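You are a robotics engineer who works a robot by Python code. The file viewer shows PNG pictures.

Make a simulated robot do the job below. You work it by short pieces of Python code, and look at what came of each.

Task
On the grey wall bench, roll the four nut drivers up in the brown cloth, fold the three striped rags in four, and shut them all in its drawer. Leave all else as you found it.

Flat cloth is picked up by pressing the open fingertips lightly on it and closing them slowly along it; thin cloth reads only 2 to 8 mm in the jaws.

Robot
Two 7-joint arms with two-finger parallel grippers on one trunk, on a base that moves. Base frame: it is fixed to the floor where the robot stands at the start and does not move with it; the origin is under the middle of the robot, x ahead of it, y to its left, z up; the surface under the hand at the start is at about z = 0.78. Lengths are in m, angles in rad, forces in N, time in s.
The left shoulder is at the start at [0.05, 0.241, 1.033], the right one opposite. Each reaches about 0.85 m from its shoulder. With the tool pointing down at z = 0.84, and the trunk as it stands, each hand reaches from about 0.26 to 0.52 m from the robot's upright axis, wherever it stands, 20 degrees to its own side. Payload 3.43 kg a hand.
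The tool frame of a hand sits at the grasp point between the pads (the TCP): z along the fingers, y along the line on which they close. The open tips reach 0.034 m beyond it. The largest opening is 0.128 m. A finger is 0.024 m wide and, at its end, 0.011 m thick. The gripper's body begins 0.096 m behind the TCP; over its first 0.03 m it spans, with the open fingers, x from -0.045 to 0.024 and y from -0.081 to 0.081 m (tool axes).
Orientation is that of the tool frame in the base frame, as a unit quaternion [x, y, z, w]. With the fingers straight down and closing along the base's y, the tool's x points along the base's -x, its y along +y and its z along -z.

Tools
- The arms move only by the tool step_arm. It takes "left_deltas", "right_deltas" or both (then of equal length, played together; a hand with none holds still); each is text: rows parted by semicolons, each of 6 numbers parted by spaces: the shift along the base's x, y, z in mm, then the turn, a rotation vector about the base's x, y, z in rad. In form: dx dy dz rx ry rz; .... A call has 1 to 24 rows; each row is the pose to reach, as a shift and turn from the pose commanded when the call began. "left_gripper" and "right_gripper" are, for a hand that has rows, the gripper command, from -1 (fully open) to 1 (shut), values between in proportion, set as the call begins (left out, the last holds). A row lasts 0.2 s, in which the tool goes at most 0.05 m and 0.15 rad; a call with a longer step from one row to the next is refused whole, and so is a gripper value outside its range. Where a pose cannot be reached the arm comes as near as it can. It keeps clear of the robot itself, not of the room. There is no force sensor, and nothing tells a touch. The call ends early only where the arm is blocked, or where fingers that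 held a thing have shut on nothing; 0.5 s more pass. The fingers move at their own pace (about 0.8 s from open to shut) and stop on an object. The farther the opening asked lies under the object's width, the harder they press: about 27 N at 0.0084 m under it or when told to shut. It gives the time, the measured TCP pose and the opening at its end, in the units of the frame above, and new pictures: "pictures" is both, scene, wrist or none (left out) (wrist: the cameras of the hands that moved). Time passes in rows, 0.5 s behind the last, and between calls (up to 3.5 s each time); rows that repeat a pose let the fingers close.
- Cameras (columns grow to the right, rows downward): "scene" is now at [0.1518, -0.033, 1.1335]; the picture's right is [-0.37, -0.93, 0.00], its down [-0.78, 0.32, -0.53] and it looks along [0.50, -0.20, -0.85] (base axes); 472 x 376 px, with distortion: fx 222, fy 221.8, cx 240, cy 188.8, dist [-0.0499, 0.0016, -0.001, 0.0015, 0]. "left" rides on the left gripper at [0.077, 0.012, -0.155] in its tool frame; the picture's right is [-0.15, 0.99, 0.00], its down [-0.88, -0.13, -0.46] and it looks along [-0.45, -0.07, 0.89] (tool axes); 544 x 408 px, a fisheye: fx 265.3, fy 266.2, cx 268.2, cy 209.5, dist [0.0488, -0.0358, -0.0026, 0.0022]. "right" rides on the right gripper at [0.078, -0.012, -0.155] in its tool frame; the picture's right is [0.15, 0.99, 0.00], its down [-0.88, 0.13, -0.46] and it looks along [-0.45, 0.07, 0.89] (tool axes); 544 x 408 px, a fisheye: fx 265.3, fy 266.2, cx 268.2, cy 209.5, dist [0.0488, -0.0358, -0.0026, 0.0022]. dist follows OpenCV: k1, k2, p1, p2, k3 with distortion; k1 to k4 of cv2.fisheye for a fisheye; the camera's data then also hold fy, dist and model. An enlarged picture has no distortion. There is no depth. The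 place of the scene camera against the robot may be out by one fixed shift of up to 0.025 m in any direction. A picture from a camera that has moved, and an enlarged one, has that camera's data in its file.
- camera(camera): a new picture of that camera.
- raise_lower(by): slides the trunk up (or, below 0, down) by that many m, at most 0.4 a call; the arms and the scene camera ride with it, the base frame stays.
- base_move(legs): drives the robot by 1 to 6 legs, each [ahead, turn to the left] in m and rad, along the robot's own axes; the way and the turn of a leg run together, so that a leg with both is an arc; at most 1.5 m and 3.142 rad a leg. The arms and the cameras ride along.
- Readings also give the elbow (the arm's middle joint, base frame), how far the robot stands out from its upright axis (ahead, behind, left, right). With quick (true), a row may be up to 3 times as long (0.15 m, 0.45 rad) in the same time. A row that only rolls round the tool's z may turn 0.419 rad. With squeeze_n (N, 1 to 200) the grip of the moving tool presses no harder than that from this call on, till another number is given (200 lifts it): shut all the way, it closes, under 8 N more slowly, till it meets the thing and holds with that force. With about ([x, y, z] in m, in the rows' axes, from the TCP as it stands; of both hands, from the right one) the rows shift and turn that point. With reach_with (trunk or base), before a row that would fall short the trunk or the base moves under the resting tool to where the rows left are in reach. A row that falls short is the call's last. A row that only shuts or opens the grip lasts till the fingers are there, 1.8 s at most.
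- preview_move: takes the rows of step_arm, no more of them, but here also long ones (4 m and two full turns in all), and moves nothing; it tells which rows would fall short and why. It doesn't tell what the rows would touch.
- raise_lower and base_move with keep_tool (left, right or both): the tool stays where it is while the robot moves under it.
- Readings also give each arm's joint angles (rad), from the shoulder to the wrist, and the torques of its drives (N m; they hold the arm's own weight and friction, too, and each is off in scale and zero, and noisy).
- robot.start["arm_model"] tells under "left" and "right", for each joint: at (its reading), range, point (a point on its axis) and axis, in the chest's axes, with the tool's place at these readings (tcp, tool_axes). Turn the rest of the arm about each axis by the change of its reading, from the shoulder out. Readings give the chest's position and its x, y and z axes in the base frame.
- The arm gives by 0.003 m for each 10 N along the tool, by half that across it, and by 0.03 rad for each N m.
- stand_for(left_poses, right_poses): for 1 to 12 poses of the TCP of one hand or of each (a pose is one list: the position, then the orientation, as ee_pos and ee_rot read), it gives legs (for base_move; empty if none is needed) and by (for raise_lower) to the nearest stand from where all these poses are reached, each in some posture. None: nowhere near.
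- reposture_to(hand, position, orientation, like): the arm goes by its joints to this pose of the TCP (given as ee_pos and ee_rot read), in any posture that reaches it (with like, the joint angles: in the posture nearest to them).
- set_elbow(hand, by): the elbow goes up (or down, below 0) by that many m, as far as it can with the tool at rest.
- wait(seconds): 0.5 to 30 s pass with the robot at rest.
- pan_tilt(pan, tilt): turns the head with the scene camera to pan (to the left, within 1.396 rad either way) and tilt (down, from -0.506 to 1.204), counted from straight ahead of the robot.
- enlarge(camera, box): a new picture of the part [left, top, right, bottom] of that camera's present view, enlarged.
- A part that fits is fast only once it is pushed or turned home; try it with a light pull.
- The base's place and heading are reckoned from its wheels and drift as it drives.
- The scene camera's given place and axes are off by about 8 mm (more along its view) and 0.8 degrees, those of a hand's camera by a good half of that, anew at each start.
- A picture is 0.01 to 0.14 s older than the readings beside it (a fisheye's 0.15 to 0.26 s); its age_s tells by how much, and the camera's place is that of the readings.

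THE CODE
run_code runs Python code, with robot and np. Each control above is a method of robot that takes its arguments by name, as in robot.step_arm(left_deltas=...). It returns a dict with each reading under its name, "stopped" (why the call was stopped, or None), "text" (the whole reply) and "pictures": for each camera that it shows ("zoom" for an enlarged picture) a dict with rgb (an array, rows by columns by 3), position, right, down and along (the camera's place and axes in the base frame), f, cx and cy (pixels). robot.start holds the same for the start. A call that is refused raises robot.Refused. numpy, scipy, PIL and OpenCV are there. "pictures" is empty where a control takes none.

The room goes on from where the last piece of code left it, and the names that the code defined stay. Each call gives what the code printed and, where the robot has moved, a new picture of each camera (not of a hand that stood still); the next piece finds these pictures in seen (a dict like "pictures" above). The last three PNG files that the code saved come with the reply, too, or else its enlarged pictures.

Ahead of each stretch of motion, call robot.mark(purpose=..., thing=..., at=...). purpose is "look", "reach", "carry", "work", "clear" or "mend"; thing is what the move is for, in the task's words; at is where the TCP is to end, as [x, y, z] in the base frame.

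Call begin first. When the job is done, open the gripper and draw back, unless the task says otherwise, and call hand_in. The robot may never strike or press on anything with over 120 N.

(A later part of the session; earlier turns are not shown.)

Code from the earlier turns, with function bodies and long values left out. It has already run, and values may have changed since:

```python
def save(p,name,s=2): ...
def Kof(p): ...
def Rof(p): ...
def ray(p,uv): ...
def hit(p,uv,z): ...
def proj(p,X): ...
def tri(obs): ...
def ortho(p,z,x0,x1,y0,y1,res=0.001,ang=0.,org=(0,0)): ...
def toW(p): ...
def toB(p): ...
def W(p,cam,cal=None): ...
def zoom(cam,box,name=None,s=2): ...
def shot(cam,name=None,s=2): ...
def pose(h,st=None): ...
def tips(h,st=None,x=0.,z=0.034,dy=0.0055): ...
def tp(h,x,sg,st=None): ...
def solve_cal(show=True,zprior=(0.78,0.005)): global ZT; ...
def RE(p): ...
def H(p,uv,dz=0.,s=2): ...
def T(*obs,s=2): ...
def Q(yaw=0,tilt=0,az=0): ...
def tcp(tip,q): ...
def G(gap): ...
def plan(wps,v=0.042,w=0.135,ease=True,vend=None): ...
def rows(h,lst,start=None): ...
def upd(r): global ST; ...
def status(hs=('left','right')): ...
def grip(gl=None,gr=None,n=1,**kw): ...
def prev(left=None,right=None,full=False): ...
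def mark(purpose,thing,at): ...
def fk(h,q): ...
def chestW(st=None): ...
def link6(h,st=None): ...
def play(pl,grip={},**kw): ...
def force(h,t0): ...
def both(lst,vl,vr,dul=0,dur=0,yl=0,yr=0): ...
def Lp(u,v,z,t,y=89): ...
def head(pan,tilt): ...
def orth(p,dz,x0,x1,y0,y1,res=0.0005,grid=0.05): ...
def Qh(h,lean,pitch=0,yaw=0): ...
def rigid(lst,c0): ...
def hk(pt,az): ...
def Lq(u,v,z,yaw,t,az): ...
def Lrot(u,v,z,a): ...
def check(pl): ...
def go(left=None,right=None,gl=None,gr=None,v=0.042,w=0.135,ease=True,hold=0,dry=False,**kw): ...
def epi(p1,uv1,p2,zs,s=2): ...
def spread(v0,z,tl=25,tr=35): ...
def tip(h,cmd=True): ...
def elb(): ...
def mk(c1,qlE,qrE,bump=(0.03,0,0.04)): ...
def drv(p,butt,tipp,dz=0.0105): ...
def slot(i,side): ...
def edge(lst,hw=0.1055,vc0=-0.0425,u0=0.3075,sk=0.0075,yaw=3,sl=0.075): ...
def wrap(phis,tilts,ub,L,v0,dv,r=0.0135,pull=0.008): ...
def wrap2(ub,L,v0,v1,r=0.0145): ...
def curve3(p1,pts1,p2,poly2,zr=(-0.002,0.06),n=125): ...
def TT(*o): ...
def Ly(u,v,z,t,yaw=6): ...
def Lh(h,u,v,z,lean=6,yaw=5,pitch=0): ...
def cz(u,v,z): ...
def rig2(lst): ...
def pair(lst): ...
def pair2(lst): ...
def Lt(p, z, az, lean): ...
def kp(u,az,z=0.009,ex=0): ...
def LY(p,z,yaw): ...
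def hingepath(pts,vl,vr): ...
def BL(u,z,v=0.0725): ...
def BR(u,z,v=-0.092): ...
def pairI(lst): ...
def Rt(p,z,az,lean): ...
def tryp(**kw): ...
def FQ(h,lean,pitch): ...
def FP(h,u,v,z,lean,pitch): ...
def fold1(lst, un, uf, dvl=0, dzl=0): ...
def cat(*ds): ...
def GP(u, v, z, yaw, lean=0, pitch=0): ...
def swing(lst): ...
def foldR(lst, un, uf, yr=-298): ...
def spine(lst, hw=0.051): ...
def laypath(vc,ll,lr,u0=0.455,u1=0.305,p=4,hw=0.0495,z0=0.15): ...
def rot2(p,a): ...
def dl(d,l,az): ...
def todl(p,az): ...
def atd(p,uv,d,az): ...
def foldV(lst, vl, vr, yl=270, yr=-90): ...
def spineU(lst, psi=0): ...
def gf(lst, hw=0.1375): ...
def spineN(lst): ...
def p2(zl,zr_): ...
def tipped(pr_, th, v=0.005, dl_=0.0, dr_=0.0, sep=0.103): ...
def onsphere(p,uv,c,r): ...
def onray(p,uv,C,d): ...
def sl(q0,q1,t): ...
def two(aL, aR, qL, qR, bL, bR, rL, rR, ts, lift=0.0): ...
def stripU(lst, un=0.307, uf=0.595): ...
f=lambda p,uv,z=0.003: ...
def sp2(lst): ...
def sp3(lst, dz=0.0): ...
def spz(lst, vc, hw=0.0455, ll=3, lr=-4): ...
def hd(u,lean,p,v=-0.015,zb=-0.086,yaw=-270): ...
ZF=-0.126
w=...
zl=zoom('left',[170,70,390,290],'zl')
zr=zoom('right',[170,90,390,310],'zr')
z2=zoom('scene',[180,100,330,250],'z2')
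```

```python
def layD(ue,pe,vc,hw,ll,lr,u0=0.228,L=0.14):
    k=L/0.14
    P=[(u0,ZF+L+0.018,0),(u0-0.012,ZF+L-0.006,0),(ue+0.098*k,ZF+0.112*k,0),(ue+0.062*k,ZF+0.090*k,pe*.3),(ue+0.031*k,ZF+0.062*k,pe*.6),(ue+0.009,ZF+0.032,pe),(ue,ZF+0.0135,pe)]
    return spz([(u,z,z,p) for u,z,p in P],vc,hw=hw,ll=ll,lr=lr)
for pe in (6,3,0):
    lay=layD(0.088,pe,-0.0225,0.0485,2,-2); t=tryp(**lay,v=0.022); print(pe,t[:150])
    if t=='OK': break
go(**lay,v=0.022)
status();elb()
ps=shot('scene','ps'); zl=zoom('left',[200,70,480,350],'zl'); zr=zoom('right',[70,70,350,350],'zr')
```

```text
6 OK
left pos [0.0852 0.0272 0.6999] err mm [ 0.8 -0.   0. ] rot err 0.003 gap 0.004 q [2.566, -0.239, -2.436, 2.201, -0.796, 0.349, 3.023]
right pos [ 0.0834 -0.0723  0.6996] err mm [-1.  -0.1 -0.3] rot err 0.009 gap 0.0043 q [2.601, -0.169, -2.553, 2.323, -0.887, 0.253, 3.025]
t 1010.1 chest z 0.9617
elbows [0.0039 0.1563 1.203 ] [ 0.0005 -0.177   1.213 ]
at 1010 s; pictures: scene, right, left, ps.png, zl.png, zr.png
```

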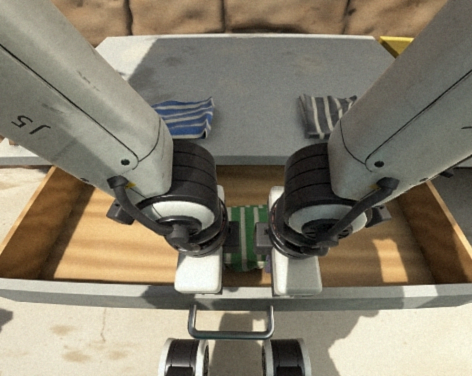

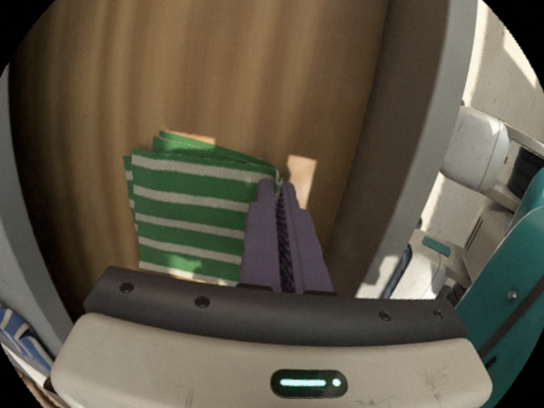

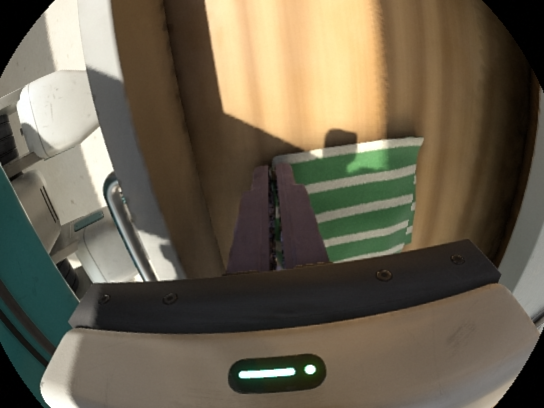

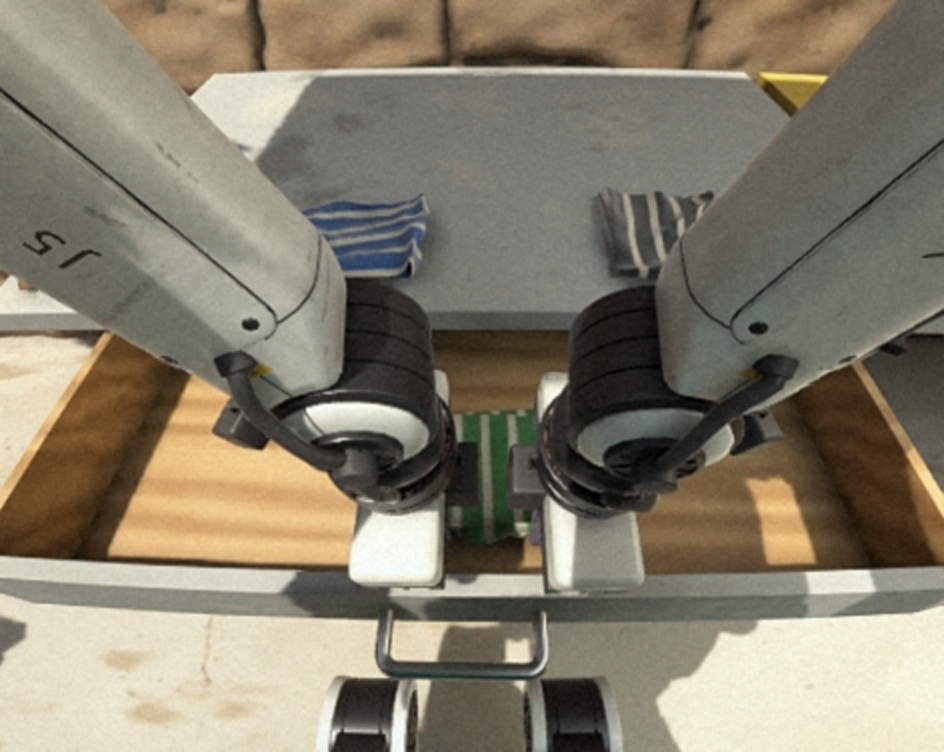

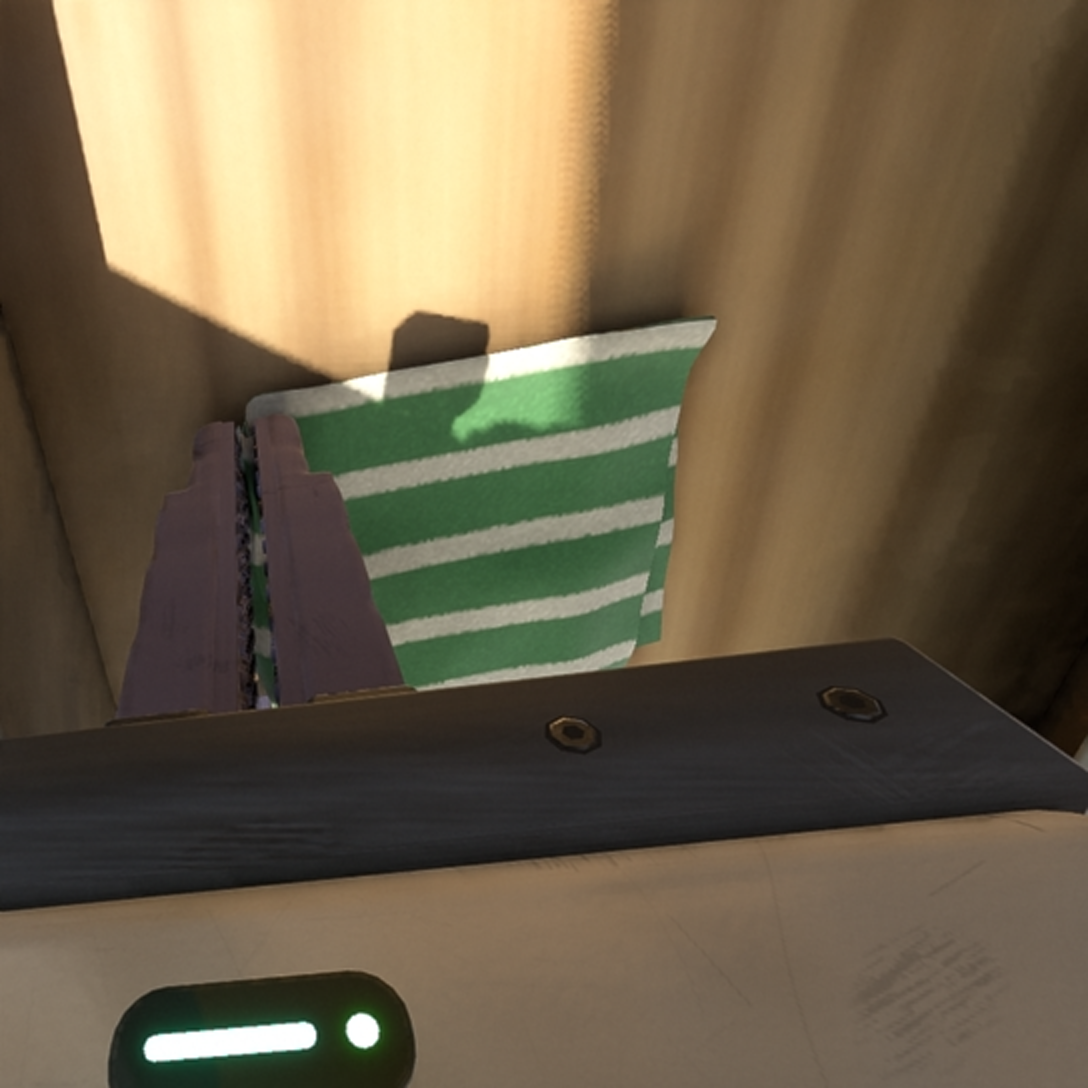

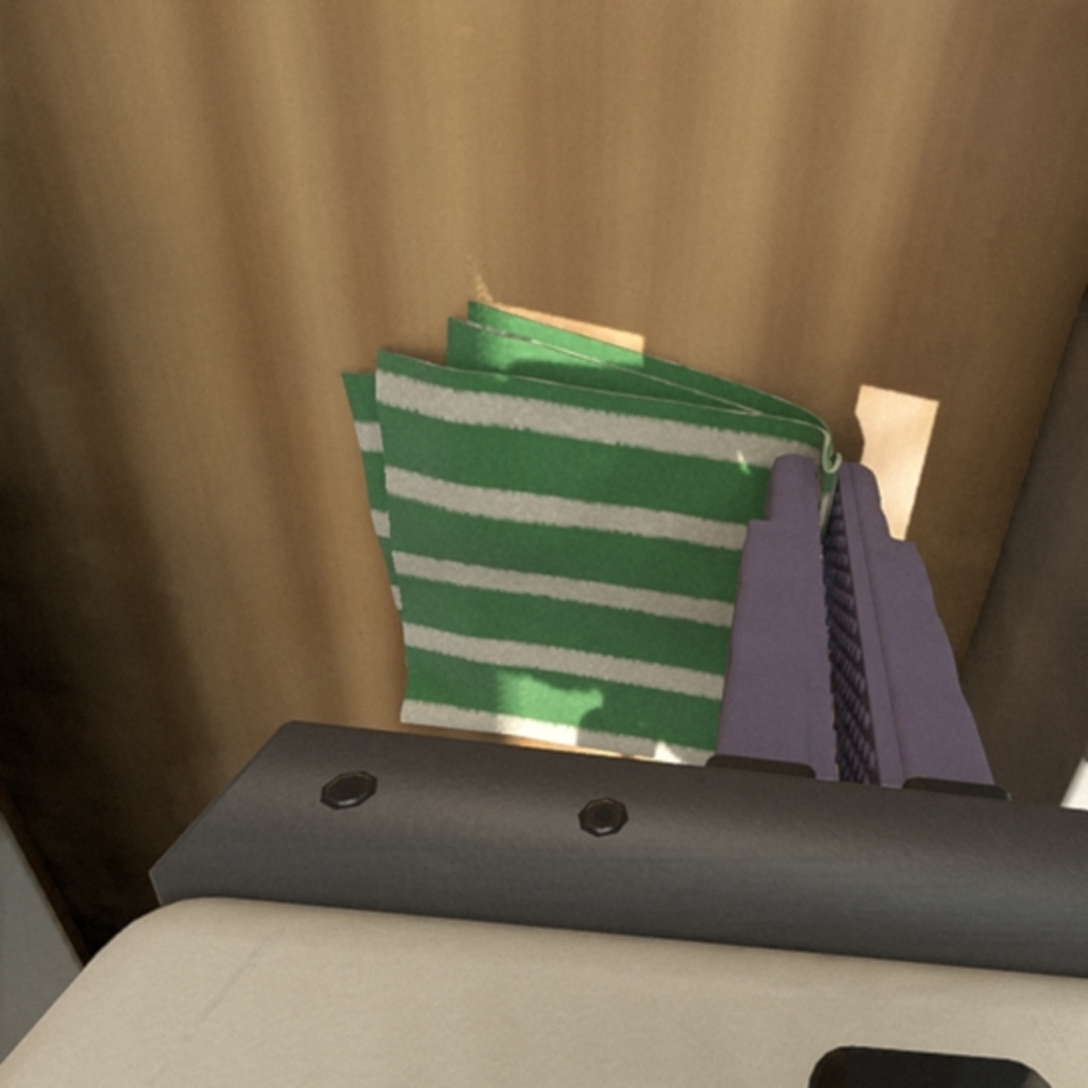

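```python
for n,uv,z in [('L2',(342,373),0.003),('L1',(378,350),0.004),('L3',(448,318),0.003),('L4',(468,301),0.001)]: print(n,f(zr,uv,ZF+z))
print('A',TT((zl,(716,319)),(zr,(401,722))),'L2',TT((zl,(660,640)),(zr,(342,373))))
```

```text
L2 [ 0.2298 -0.0792]
L1 [ 0.2172 -0.0883]
L3 [ 0.1965 -0.1006]
L4 [ 0.1915 -0.1056]
A (array([ 0.2188,  0.0424, -0.1118]), array([1., 1.])) L2 (array([ 0.2297, -0.0788, -0.1248]), array([1.1, 1.1]))
at 1010 s; pictures: none, as the robot has not moved
```

```python
mark('clear','green striped rag',GP(0.16,0.08,0.02,270)[0])
go(**spz([(0.083,ZF+0.016,ZF+0.016,4),(0.082,ZF+0.017,ZF+0.017,3)],-0.0225,hw=0.0485,ll=2,lr=-2),gl=0.022,gr=0.022,v=0.004,hold=1)
up=dict(left=[GP(0.079,0.027,ZF+0.058,270,2,2),GP(0.12,0.06,ZF+0.11,268,3,0),GP(0.19,0.10,0.04,265,3,0)],right=[GP(0.079,-0.072,ZF+0.058,-270,-2,2),GP(0.14,-0.08,ZF+0.075,-270,-2,4),GP(0.205,-0.085,ZF+0.06,-270,-2,8)])
t=tryp(**up,v=0.03);print(t)
go(**up,v=[0.02,0.035,0.035])
status();elb()
ps=shot('scene','ps'); pl=shot('left','pl'); zr=zoom('right',[200,100,460,360],'zr')
```

```text
OK
left pos [0.1909 0.1021 0.853 ] err mm [0.9 0.4 0.5] rot err 0.004 gap 0.022 q [2.496, 0.358, -2.314, 1.822, -0.716, 1.136, 2.421]
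right pos [ 0.1998 -0.0866  0.7456] err mm [-0.5 -0.4 -0.6] rot err 0.013 gap 0.0223 q [2.468, 0.105, -2.56, 1.984, -0.827, 0.62, 2.672]
t 1013.5 chest z 0.9618
elbows [0.0159 0.337  1.189 ] [ 0.0357 -0.2609  1.193 ]
at 1013 s; pictures: scene, right, left, ps.png, pl.png, zr.png
```

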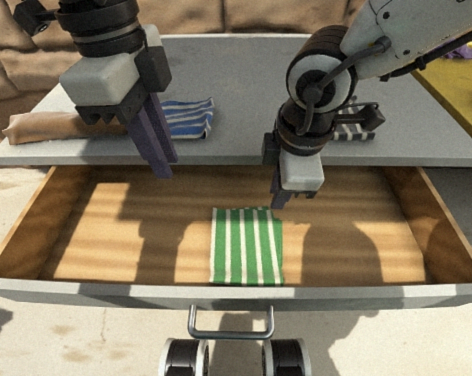

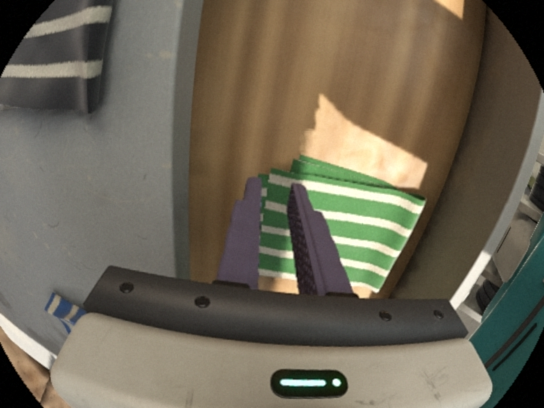

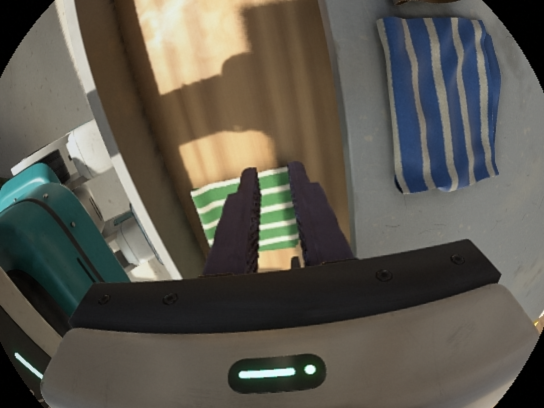

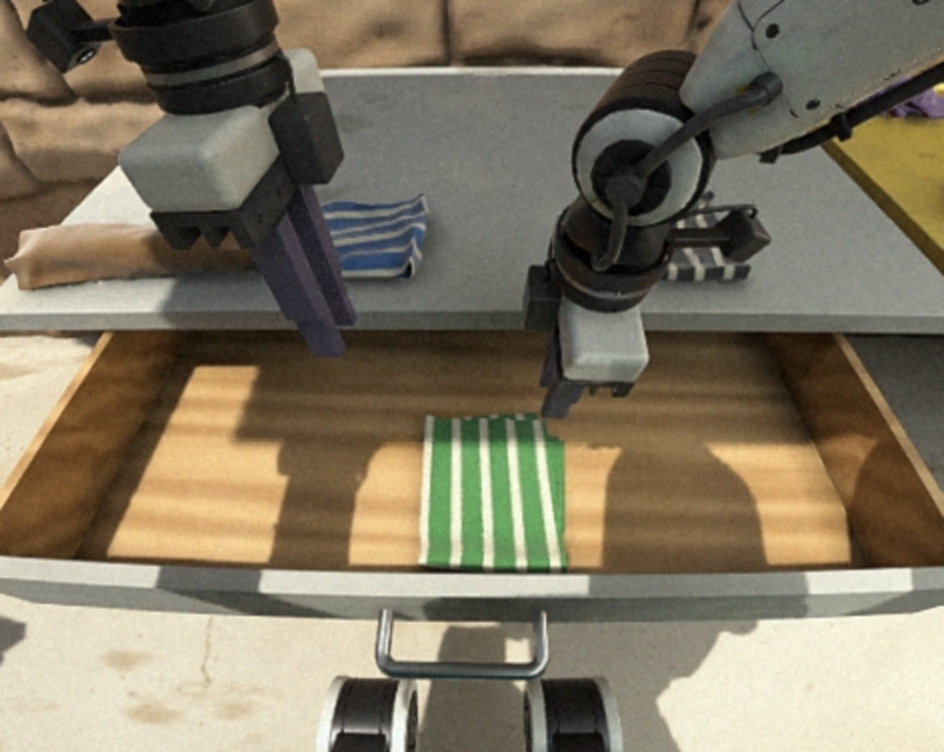

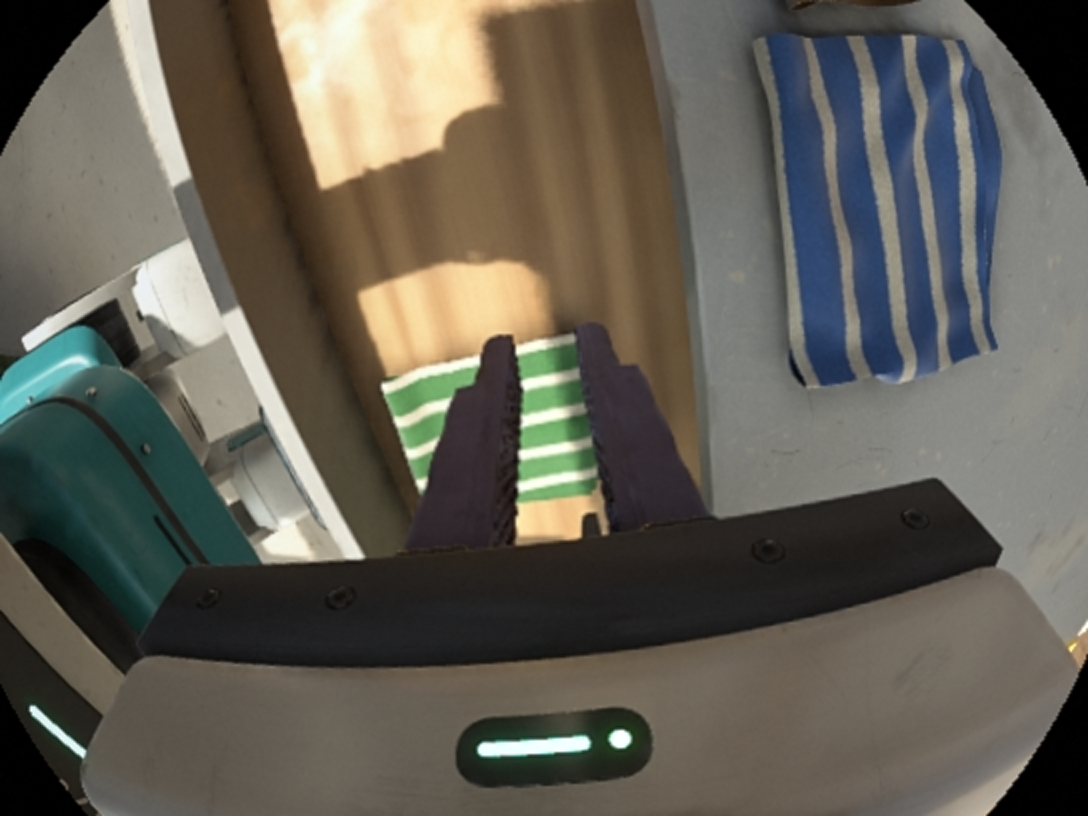

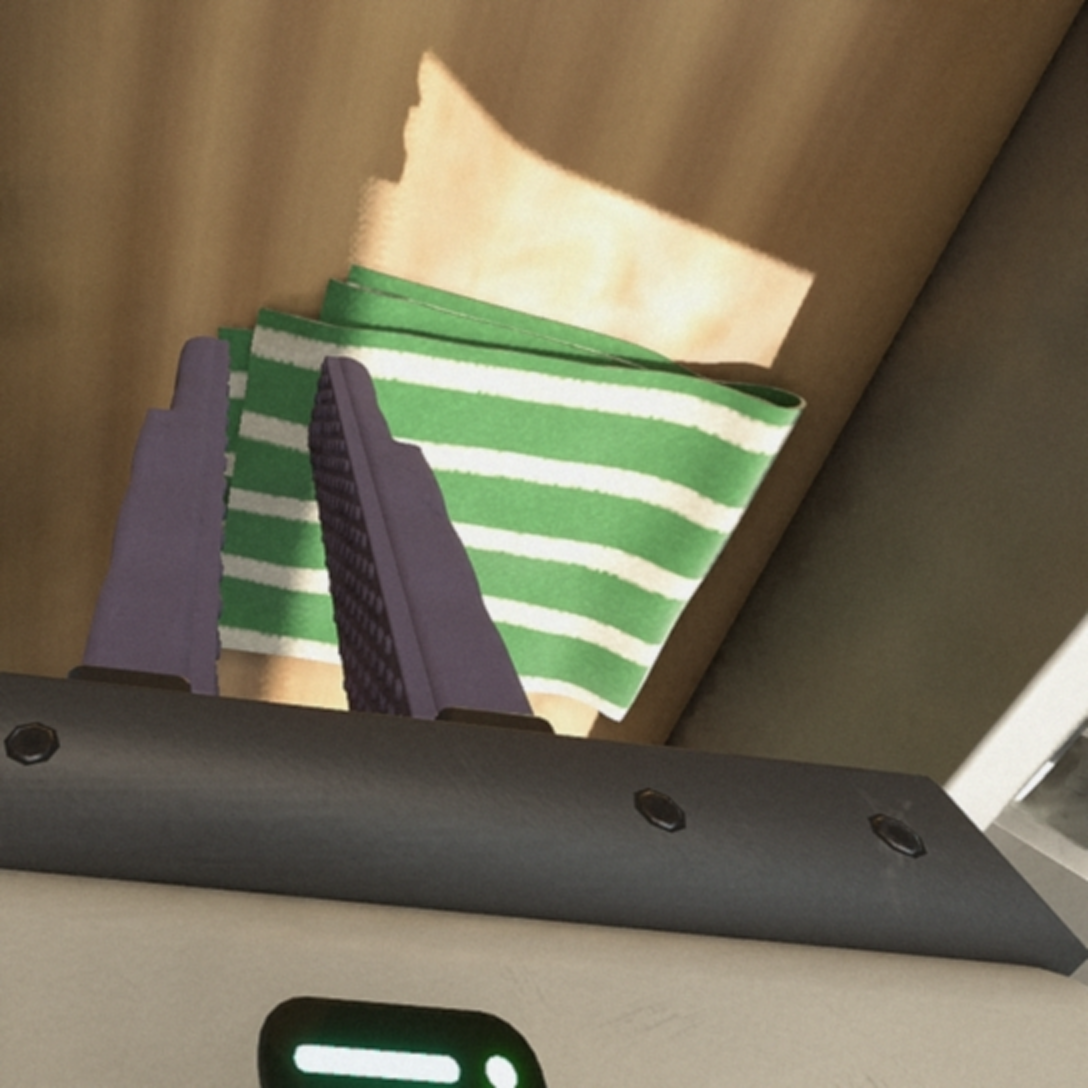

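```python
for n,uv,z in [('L2',(219,328),0.003),('L1',(260,309),0.004),('L3',(329,279),0.003),('L4',(352,265),0.001),('spine hem',(803,402),0.012),('centre',(620,720),0.012)]: print(n,f(zr,uv,ZF+z))
w=[GP(0.217,-0.066,ZF+0.02,-270,-1,6),GP(0.218,-0.064,ZF+0.009,-270,0,6),GP(0.218,-0.064,ZF+0.0052,-270,0,6)]
print(tryp(right=w))
mark('mend','green striped rag',w[-1][0])
go(right=w,gr=0,v=[0.02,0.008,0.004])
status(['right'])
zr=zoom('right',[200,100,460,360],'zr')
```

```text
L2 [ 0.2271 -0.0771]
L1 [ 0.215  -0.0861]
L3 [ 0.1958 -0.099 ]
L4 [ 0.1898 -0.1039]
spine hem [ 0.055  -0.0904]
centre [0.0611 0.0422]
OK
right pos [ 0.2137 -0.0642  0.6912] err mm [-0.7 -0.2 -0.4] rot err 0.009 gap 0.0 q [2.286, -0.005, -2.562, 1.838, -0.867, 0.618, 2.712]
t 1015.0 chest z 0.9612
at 1015 s; pictures: scene, right, zr.png
```

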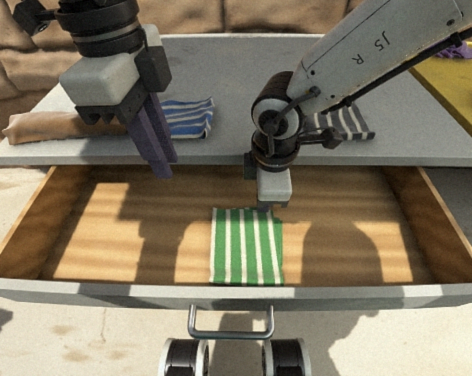

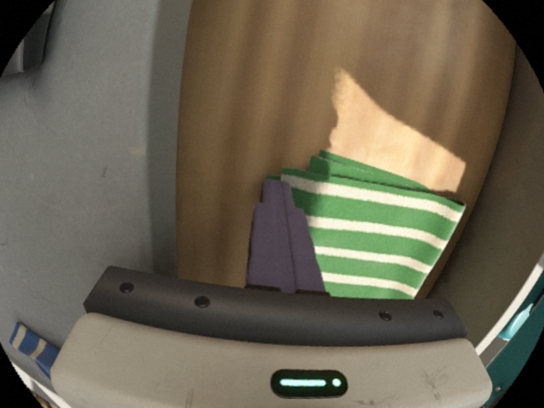

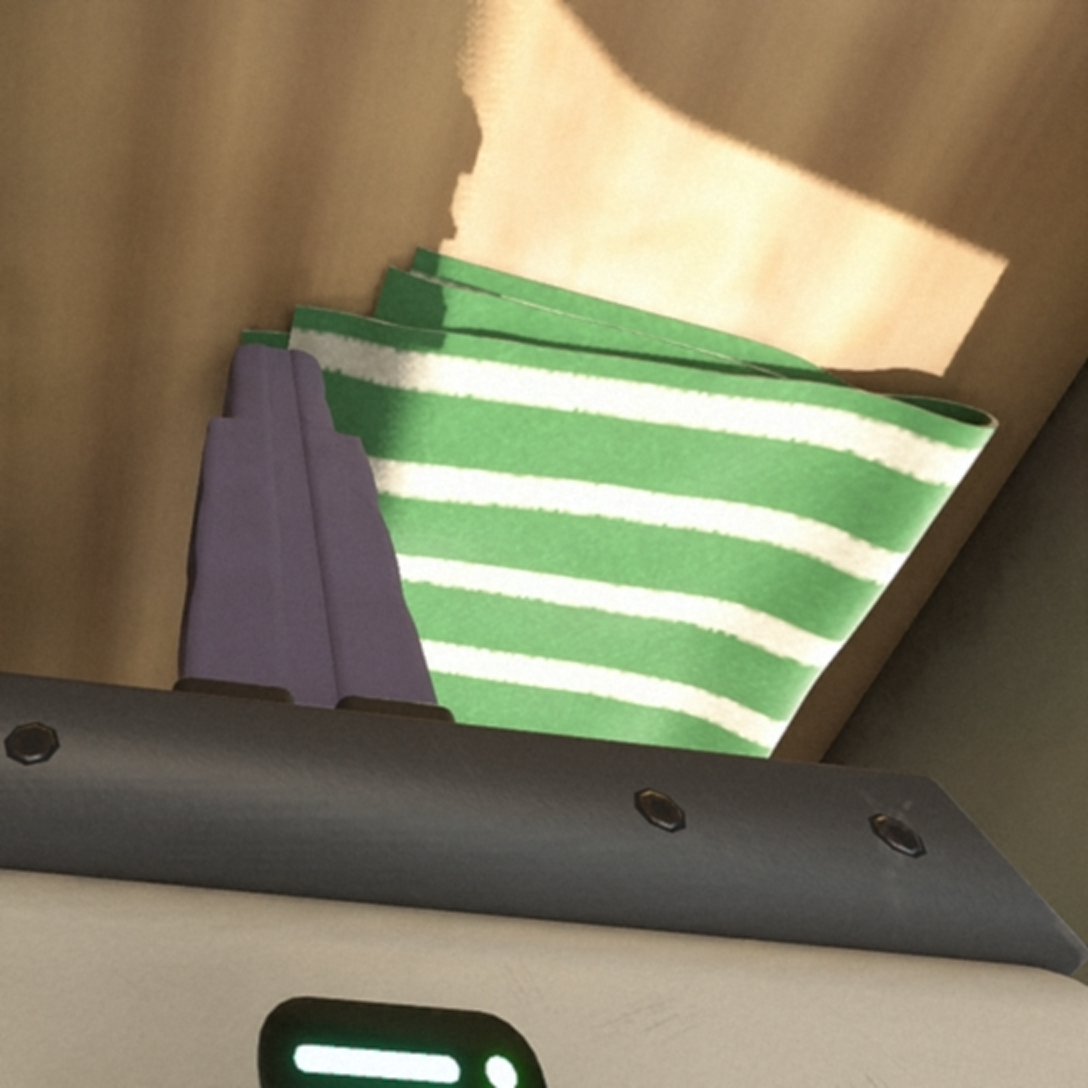

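```python
go(right=[GP(0.2175,-0.064,ZF+0.0032,-270,0,6)],v=0.004)
status(['right'])
```

```text
right pos [ 0.2134 -0.0641  0.6906] err mm [-0.6 -0.1  1. ] rot err 0.008 gap 0.0 q [2.288, -0.009, -2.564, 1.841, -0.869, 0.613, 2.717]
t 1015.7 chest z 0.9613
at 1016 s; pictures: scene
```

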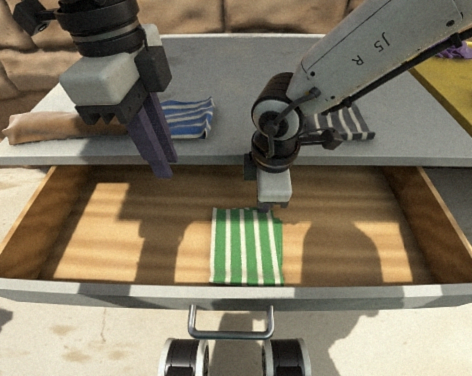

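```python
ZF=-0.127
go(right=[GP(0.212,-0.076,ZF+0.0043,-274,0,6),GP(0.206,-0.087,ZF+0.0045,-278,0,6)],v=0.006)
status(['right'])
zr=zoom('right',[200,100,460,360],'zr'); z2=zoom('scene',[190,190,310,295],'z2')
```

```text
right pos [ 0.2013 -0.0871  0.6906] err mm [-1.1 -0.1  0.7] rot err 0.008 gap 0.0 q [2.299, 0.073, -2.566, 1.934, -1.004, 0.602, 2.939]
t 1017.2 chest z 0.962
at 1017 s; pictures: scene, right, zr.png, z2.png
```

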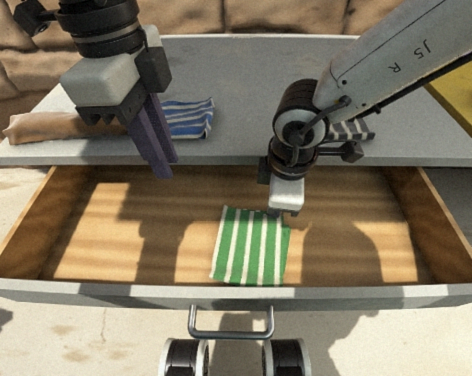

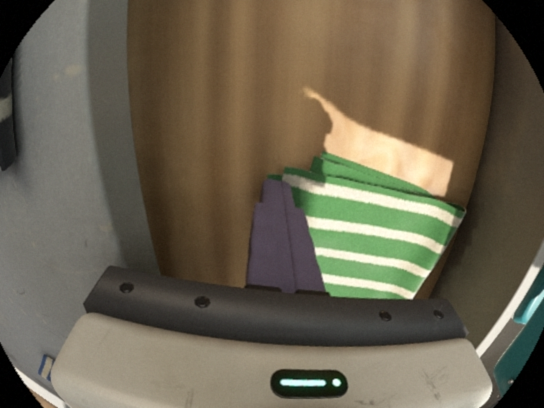

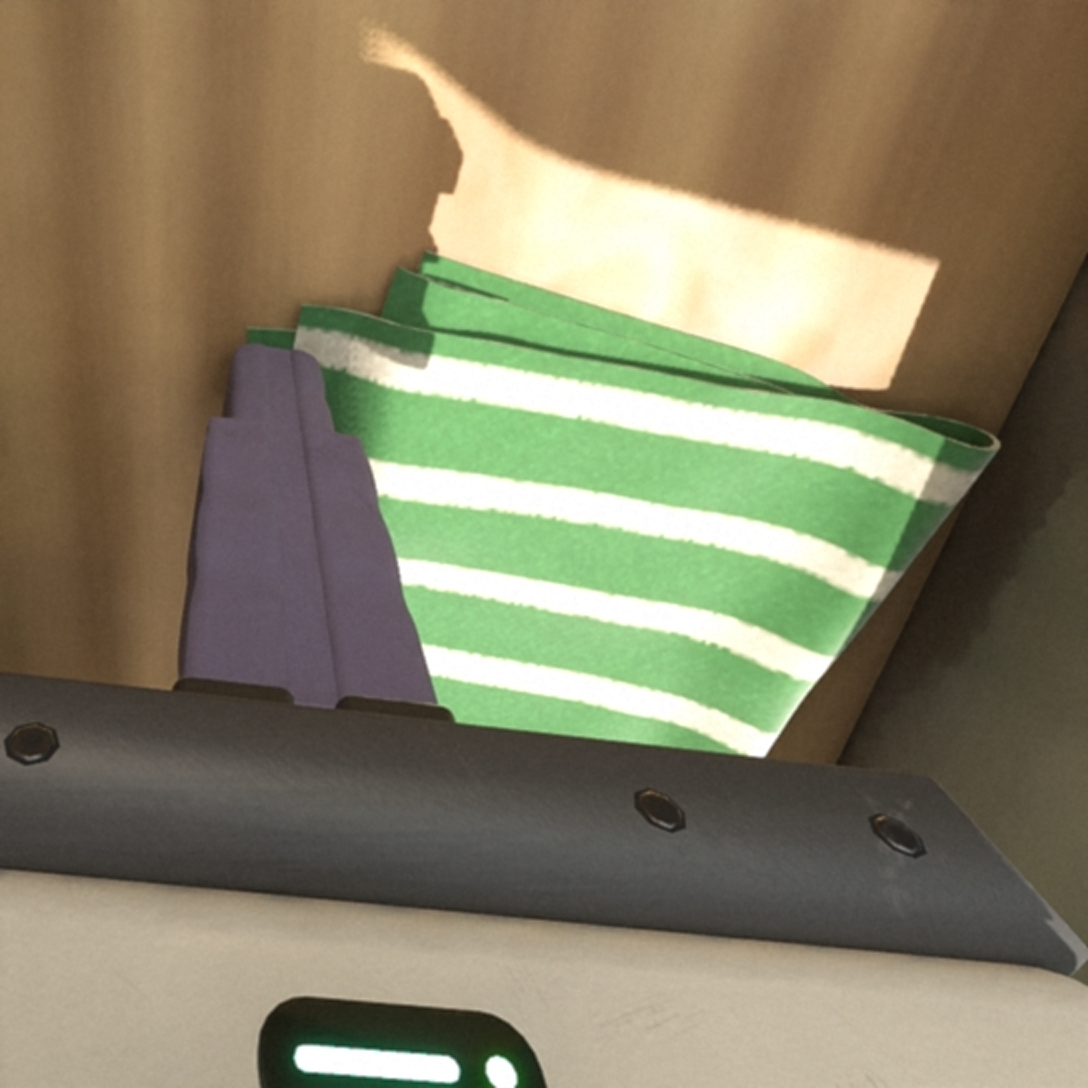

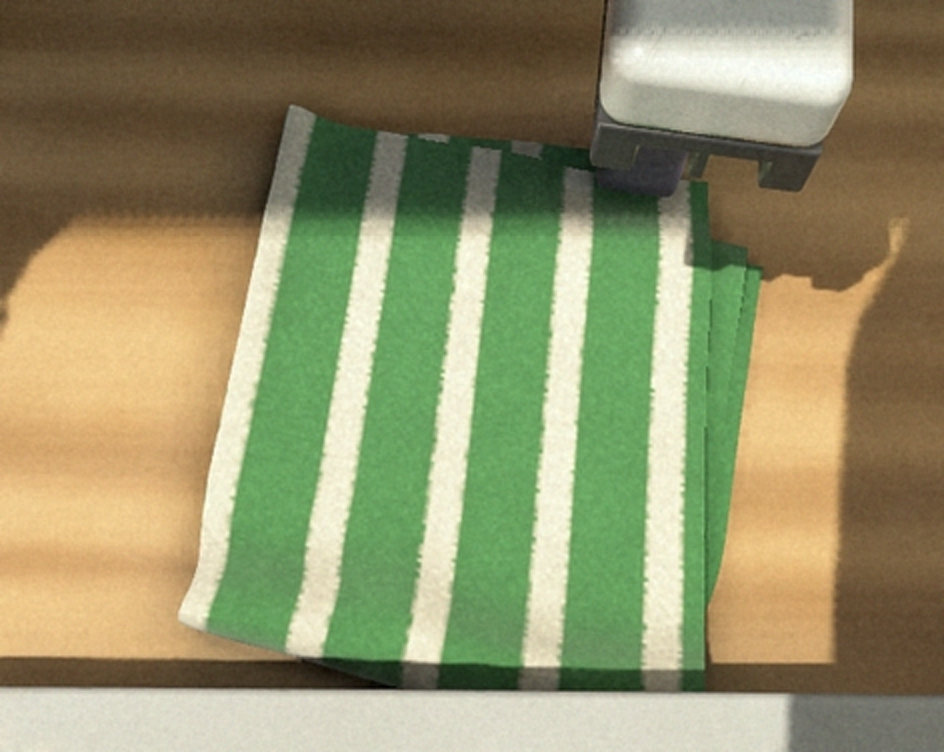

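```python
for n,uv,z in [('L2',(248,328),0.003),('L1',(303,305),0.004),('L3',(398,267),0.003),('L4',(426,251),0.001),('L1 hem mid',(500,336),0.005),('L4 hem mid',(560,288),0.001),('spine hem',(997,442),0.012)]: print(n,f(zr,uv,ZF+z))
for n,uv,z in [('A',(292,105),0.013),('end',(390,131),0.004),('end',(485,140),0.003),('centre',(180,618),0.012)]: print(n,f(z2,uv,ZF+z))
```

```text
L2 [ 0.2119 -0.1028]
L1 [ 0.1986 -0.1095]
L3 [ 0.1769 -0.1194]
L4 [ 0.1707 -0.1229]
L1 hem mid [ 0.1518 -0.1043]
L4 hem mid [ 0.139  -0.1153]
spine hem [ 0.0398 -0.0869]
A [0.2225 0.0213]
end [ 0.2186 -0.0094]
end [ 0.2158 -0.0393]
centre [0.0677 0.043 ]
at 1017 s; pictures: none, as the robot has not moved
```

```python
w=dict(left=[GP(0.205,0.04,-0.03,268,6,6),GP(0.211,-0.022,ZF+0.035,264,8,6),GP(0.212,-0.024,ZF+0.013,262,8,6),GP(0.212,-0.024,ZF+0.006,262,8,6)],
       right=[GP(0.203,-0.095,ZF+0.025,-278,0,5),GP(0.16,-0.121,ZF+0.022,-279,1,1),GP(0.158,-0.1212,ZF+0.010,-279,2,0),GP(0.158,-0.1212,ZF+0.0034,-279,2,0)])
t=tryp(**w,v=0.03);print(t)
if t=='OK':
    mark('mend','green striped rag',w['right'][-1][0])
    go(**w,gl=0,v=[0.04,0.03,0.01,0.004])
    status()
    zr=zoom('right',[130,100,420,390],'zr'); zl=zoom('left',[60,80,350,370],'zl')
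```

```text
OK
left pos [ 0.2091 -0.019   0.6928] err mm [0.7 0.3 1.7] rot err 0.006 gap 0.0 q [2.194, -0.056, -2.407, 1.74, -0.922, 0.606, 2.693]
right pos [ 0.1569 -0.1202  0.6898] err mm [-1.1 -0.2  0.8] rot err 0.012 gap 0.0 q [2.316, 0.176, -2.564, 2.046, -0.995, 0.677, 2.929]
t 1019.7 chest z 0.9614
at 1020 s; pictures: scene, right, left, zr.png, zl.png
```

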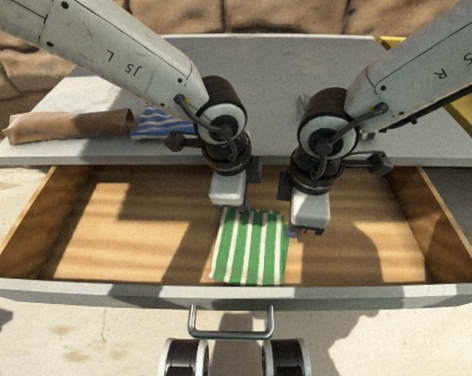

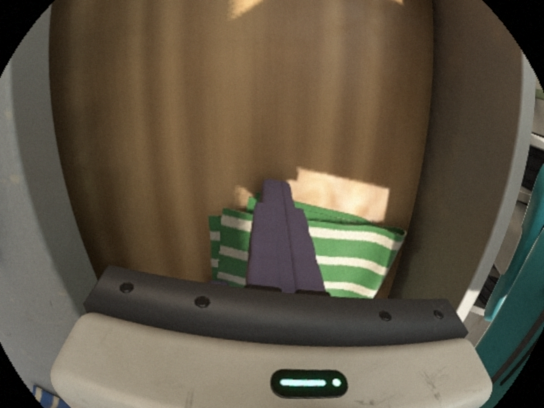

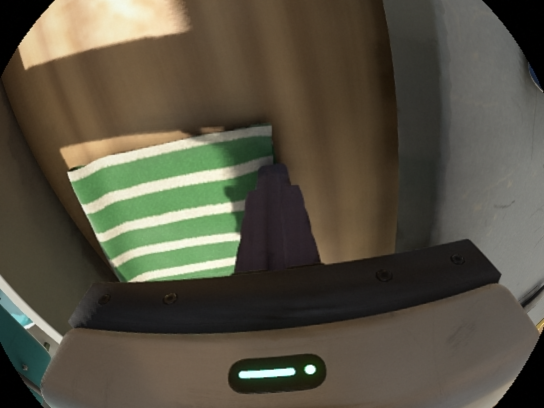

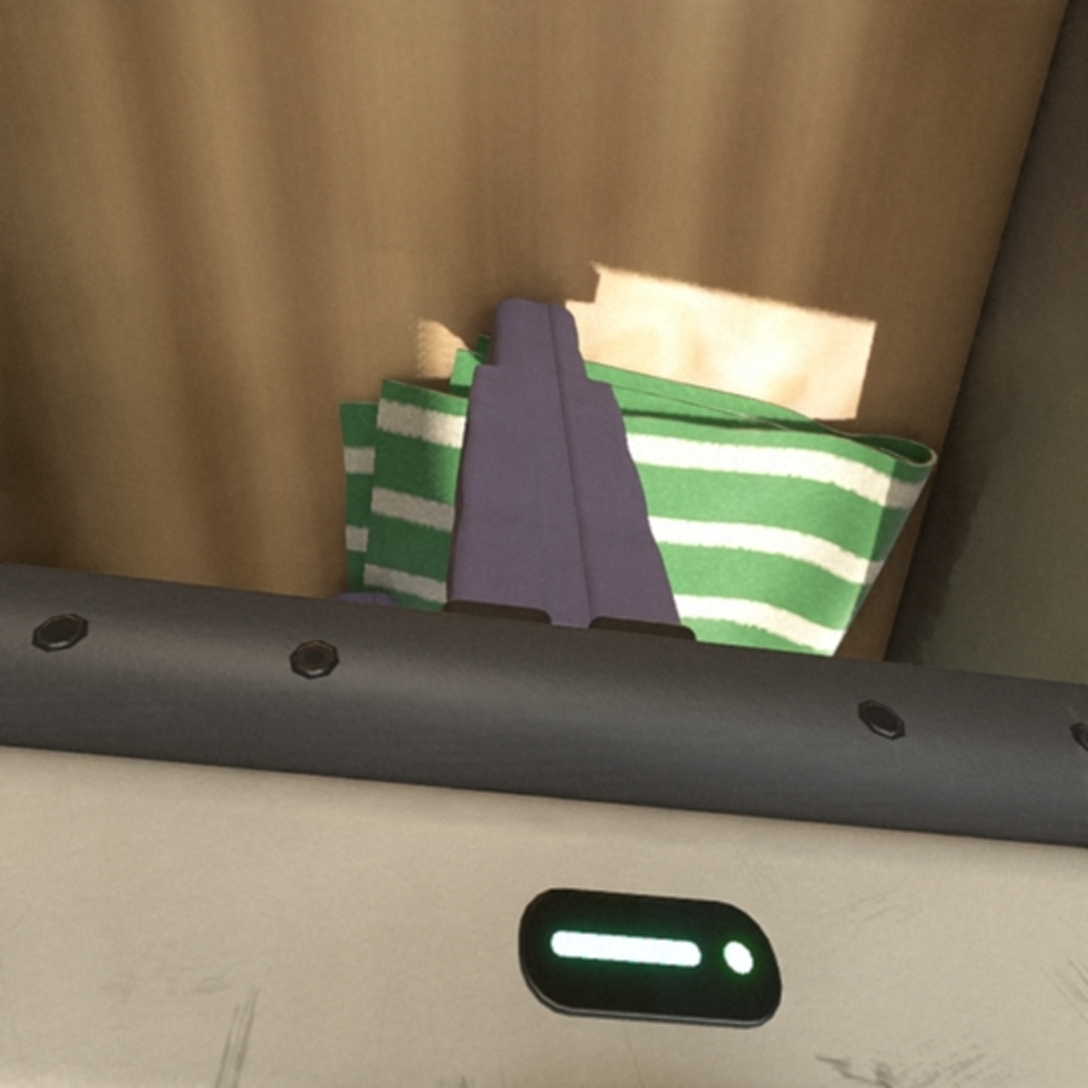

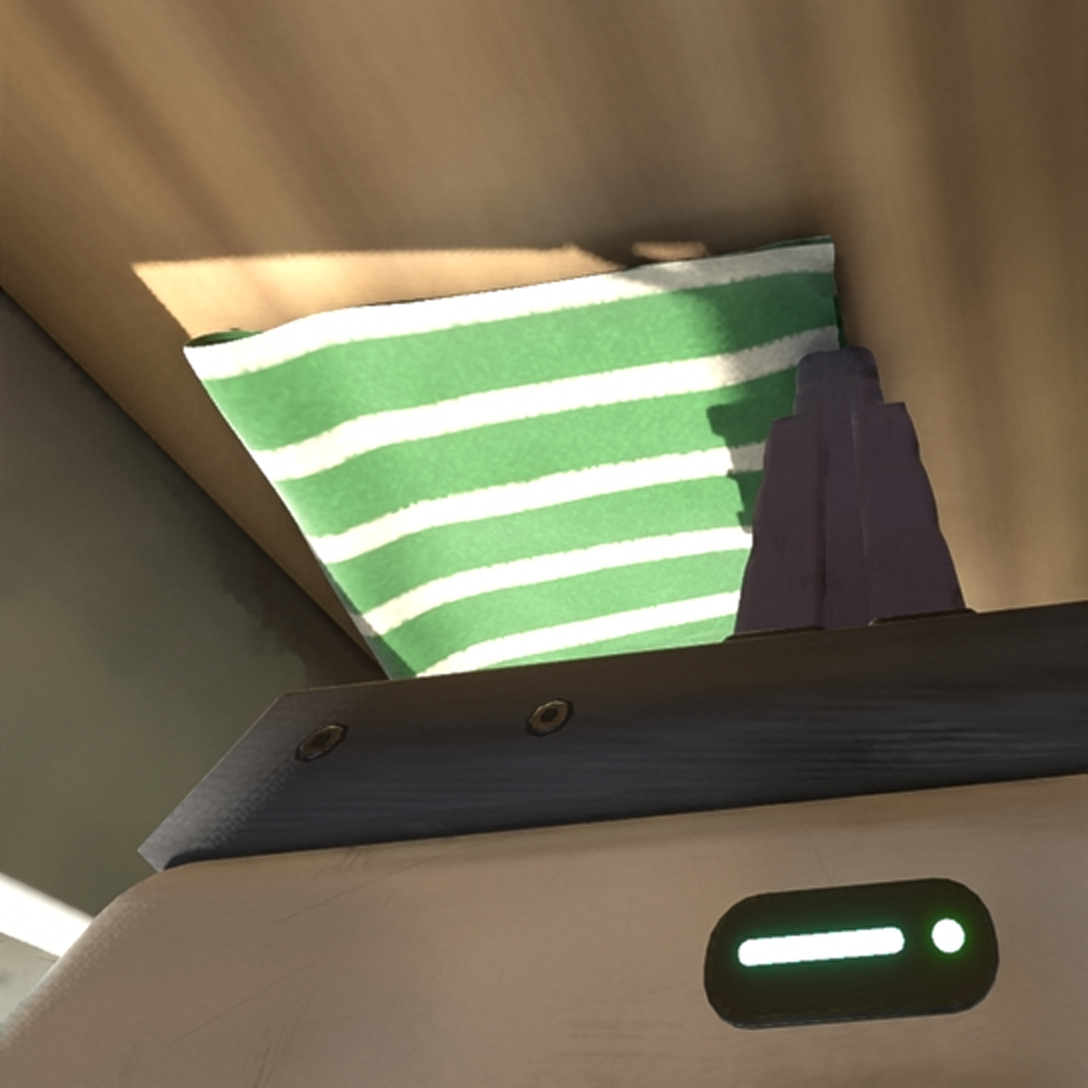

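```python
go(right=[GP(0.170,-0.1205,ZF+0.0034,-276.5,2,0),GP(0.181,-0.1195,ZF+0.0034,-274,2,0)],v=0.005)
status()
zr=zoom('right',[130,100,420,390],'zr'); zl=zoom('left',[60,80,350,370],'zl'); z2=zoom('scene',[190,190,310,295],'z2')
```

```text
left pos [ 0.2091 -0.019   0.6928] err mm [0.7 0.3 1.7] rot err 0.006 gap 0.0 q [2.194, -0.056, -2.407, 1.74, -0.922, 0.606, 2.693]
right pos [ 0.1802 -0.1186  0.6899] err mm [-0.8 -0.3  0.9] rot err 0.006 gap 0.0 q [2.264, 0.197, -2.536, 1.951, -0.986, 0.745, 2.784]
t 1021.3 chest z 0.9612
at 1021 s; pictures: scene, right, zr.png, zl.png, z2.png
```

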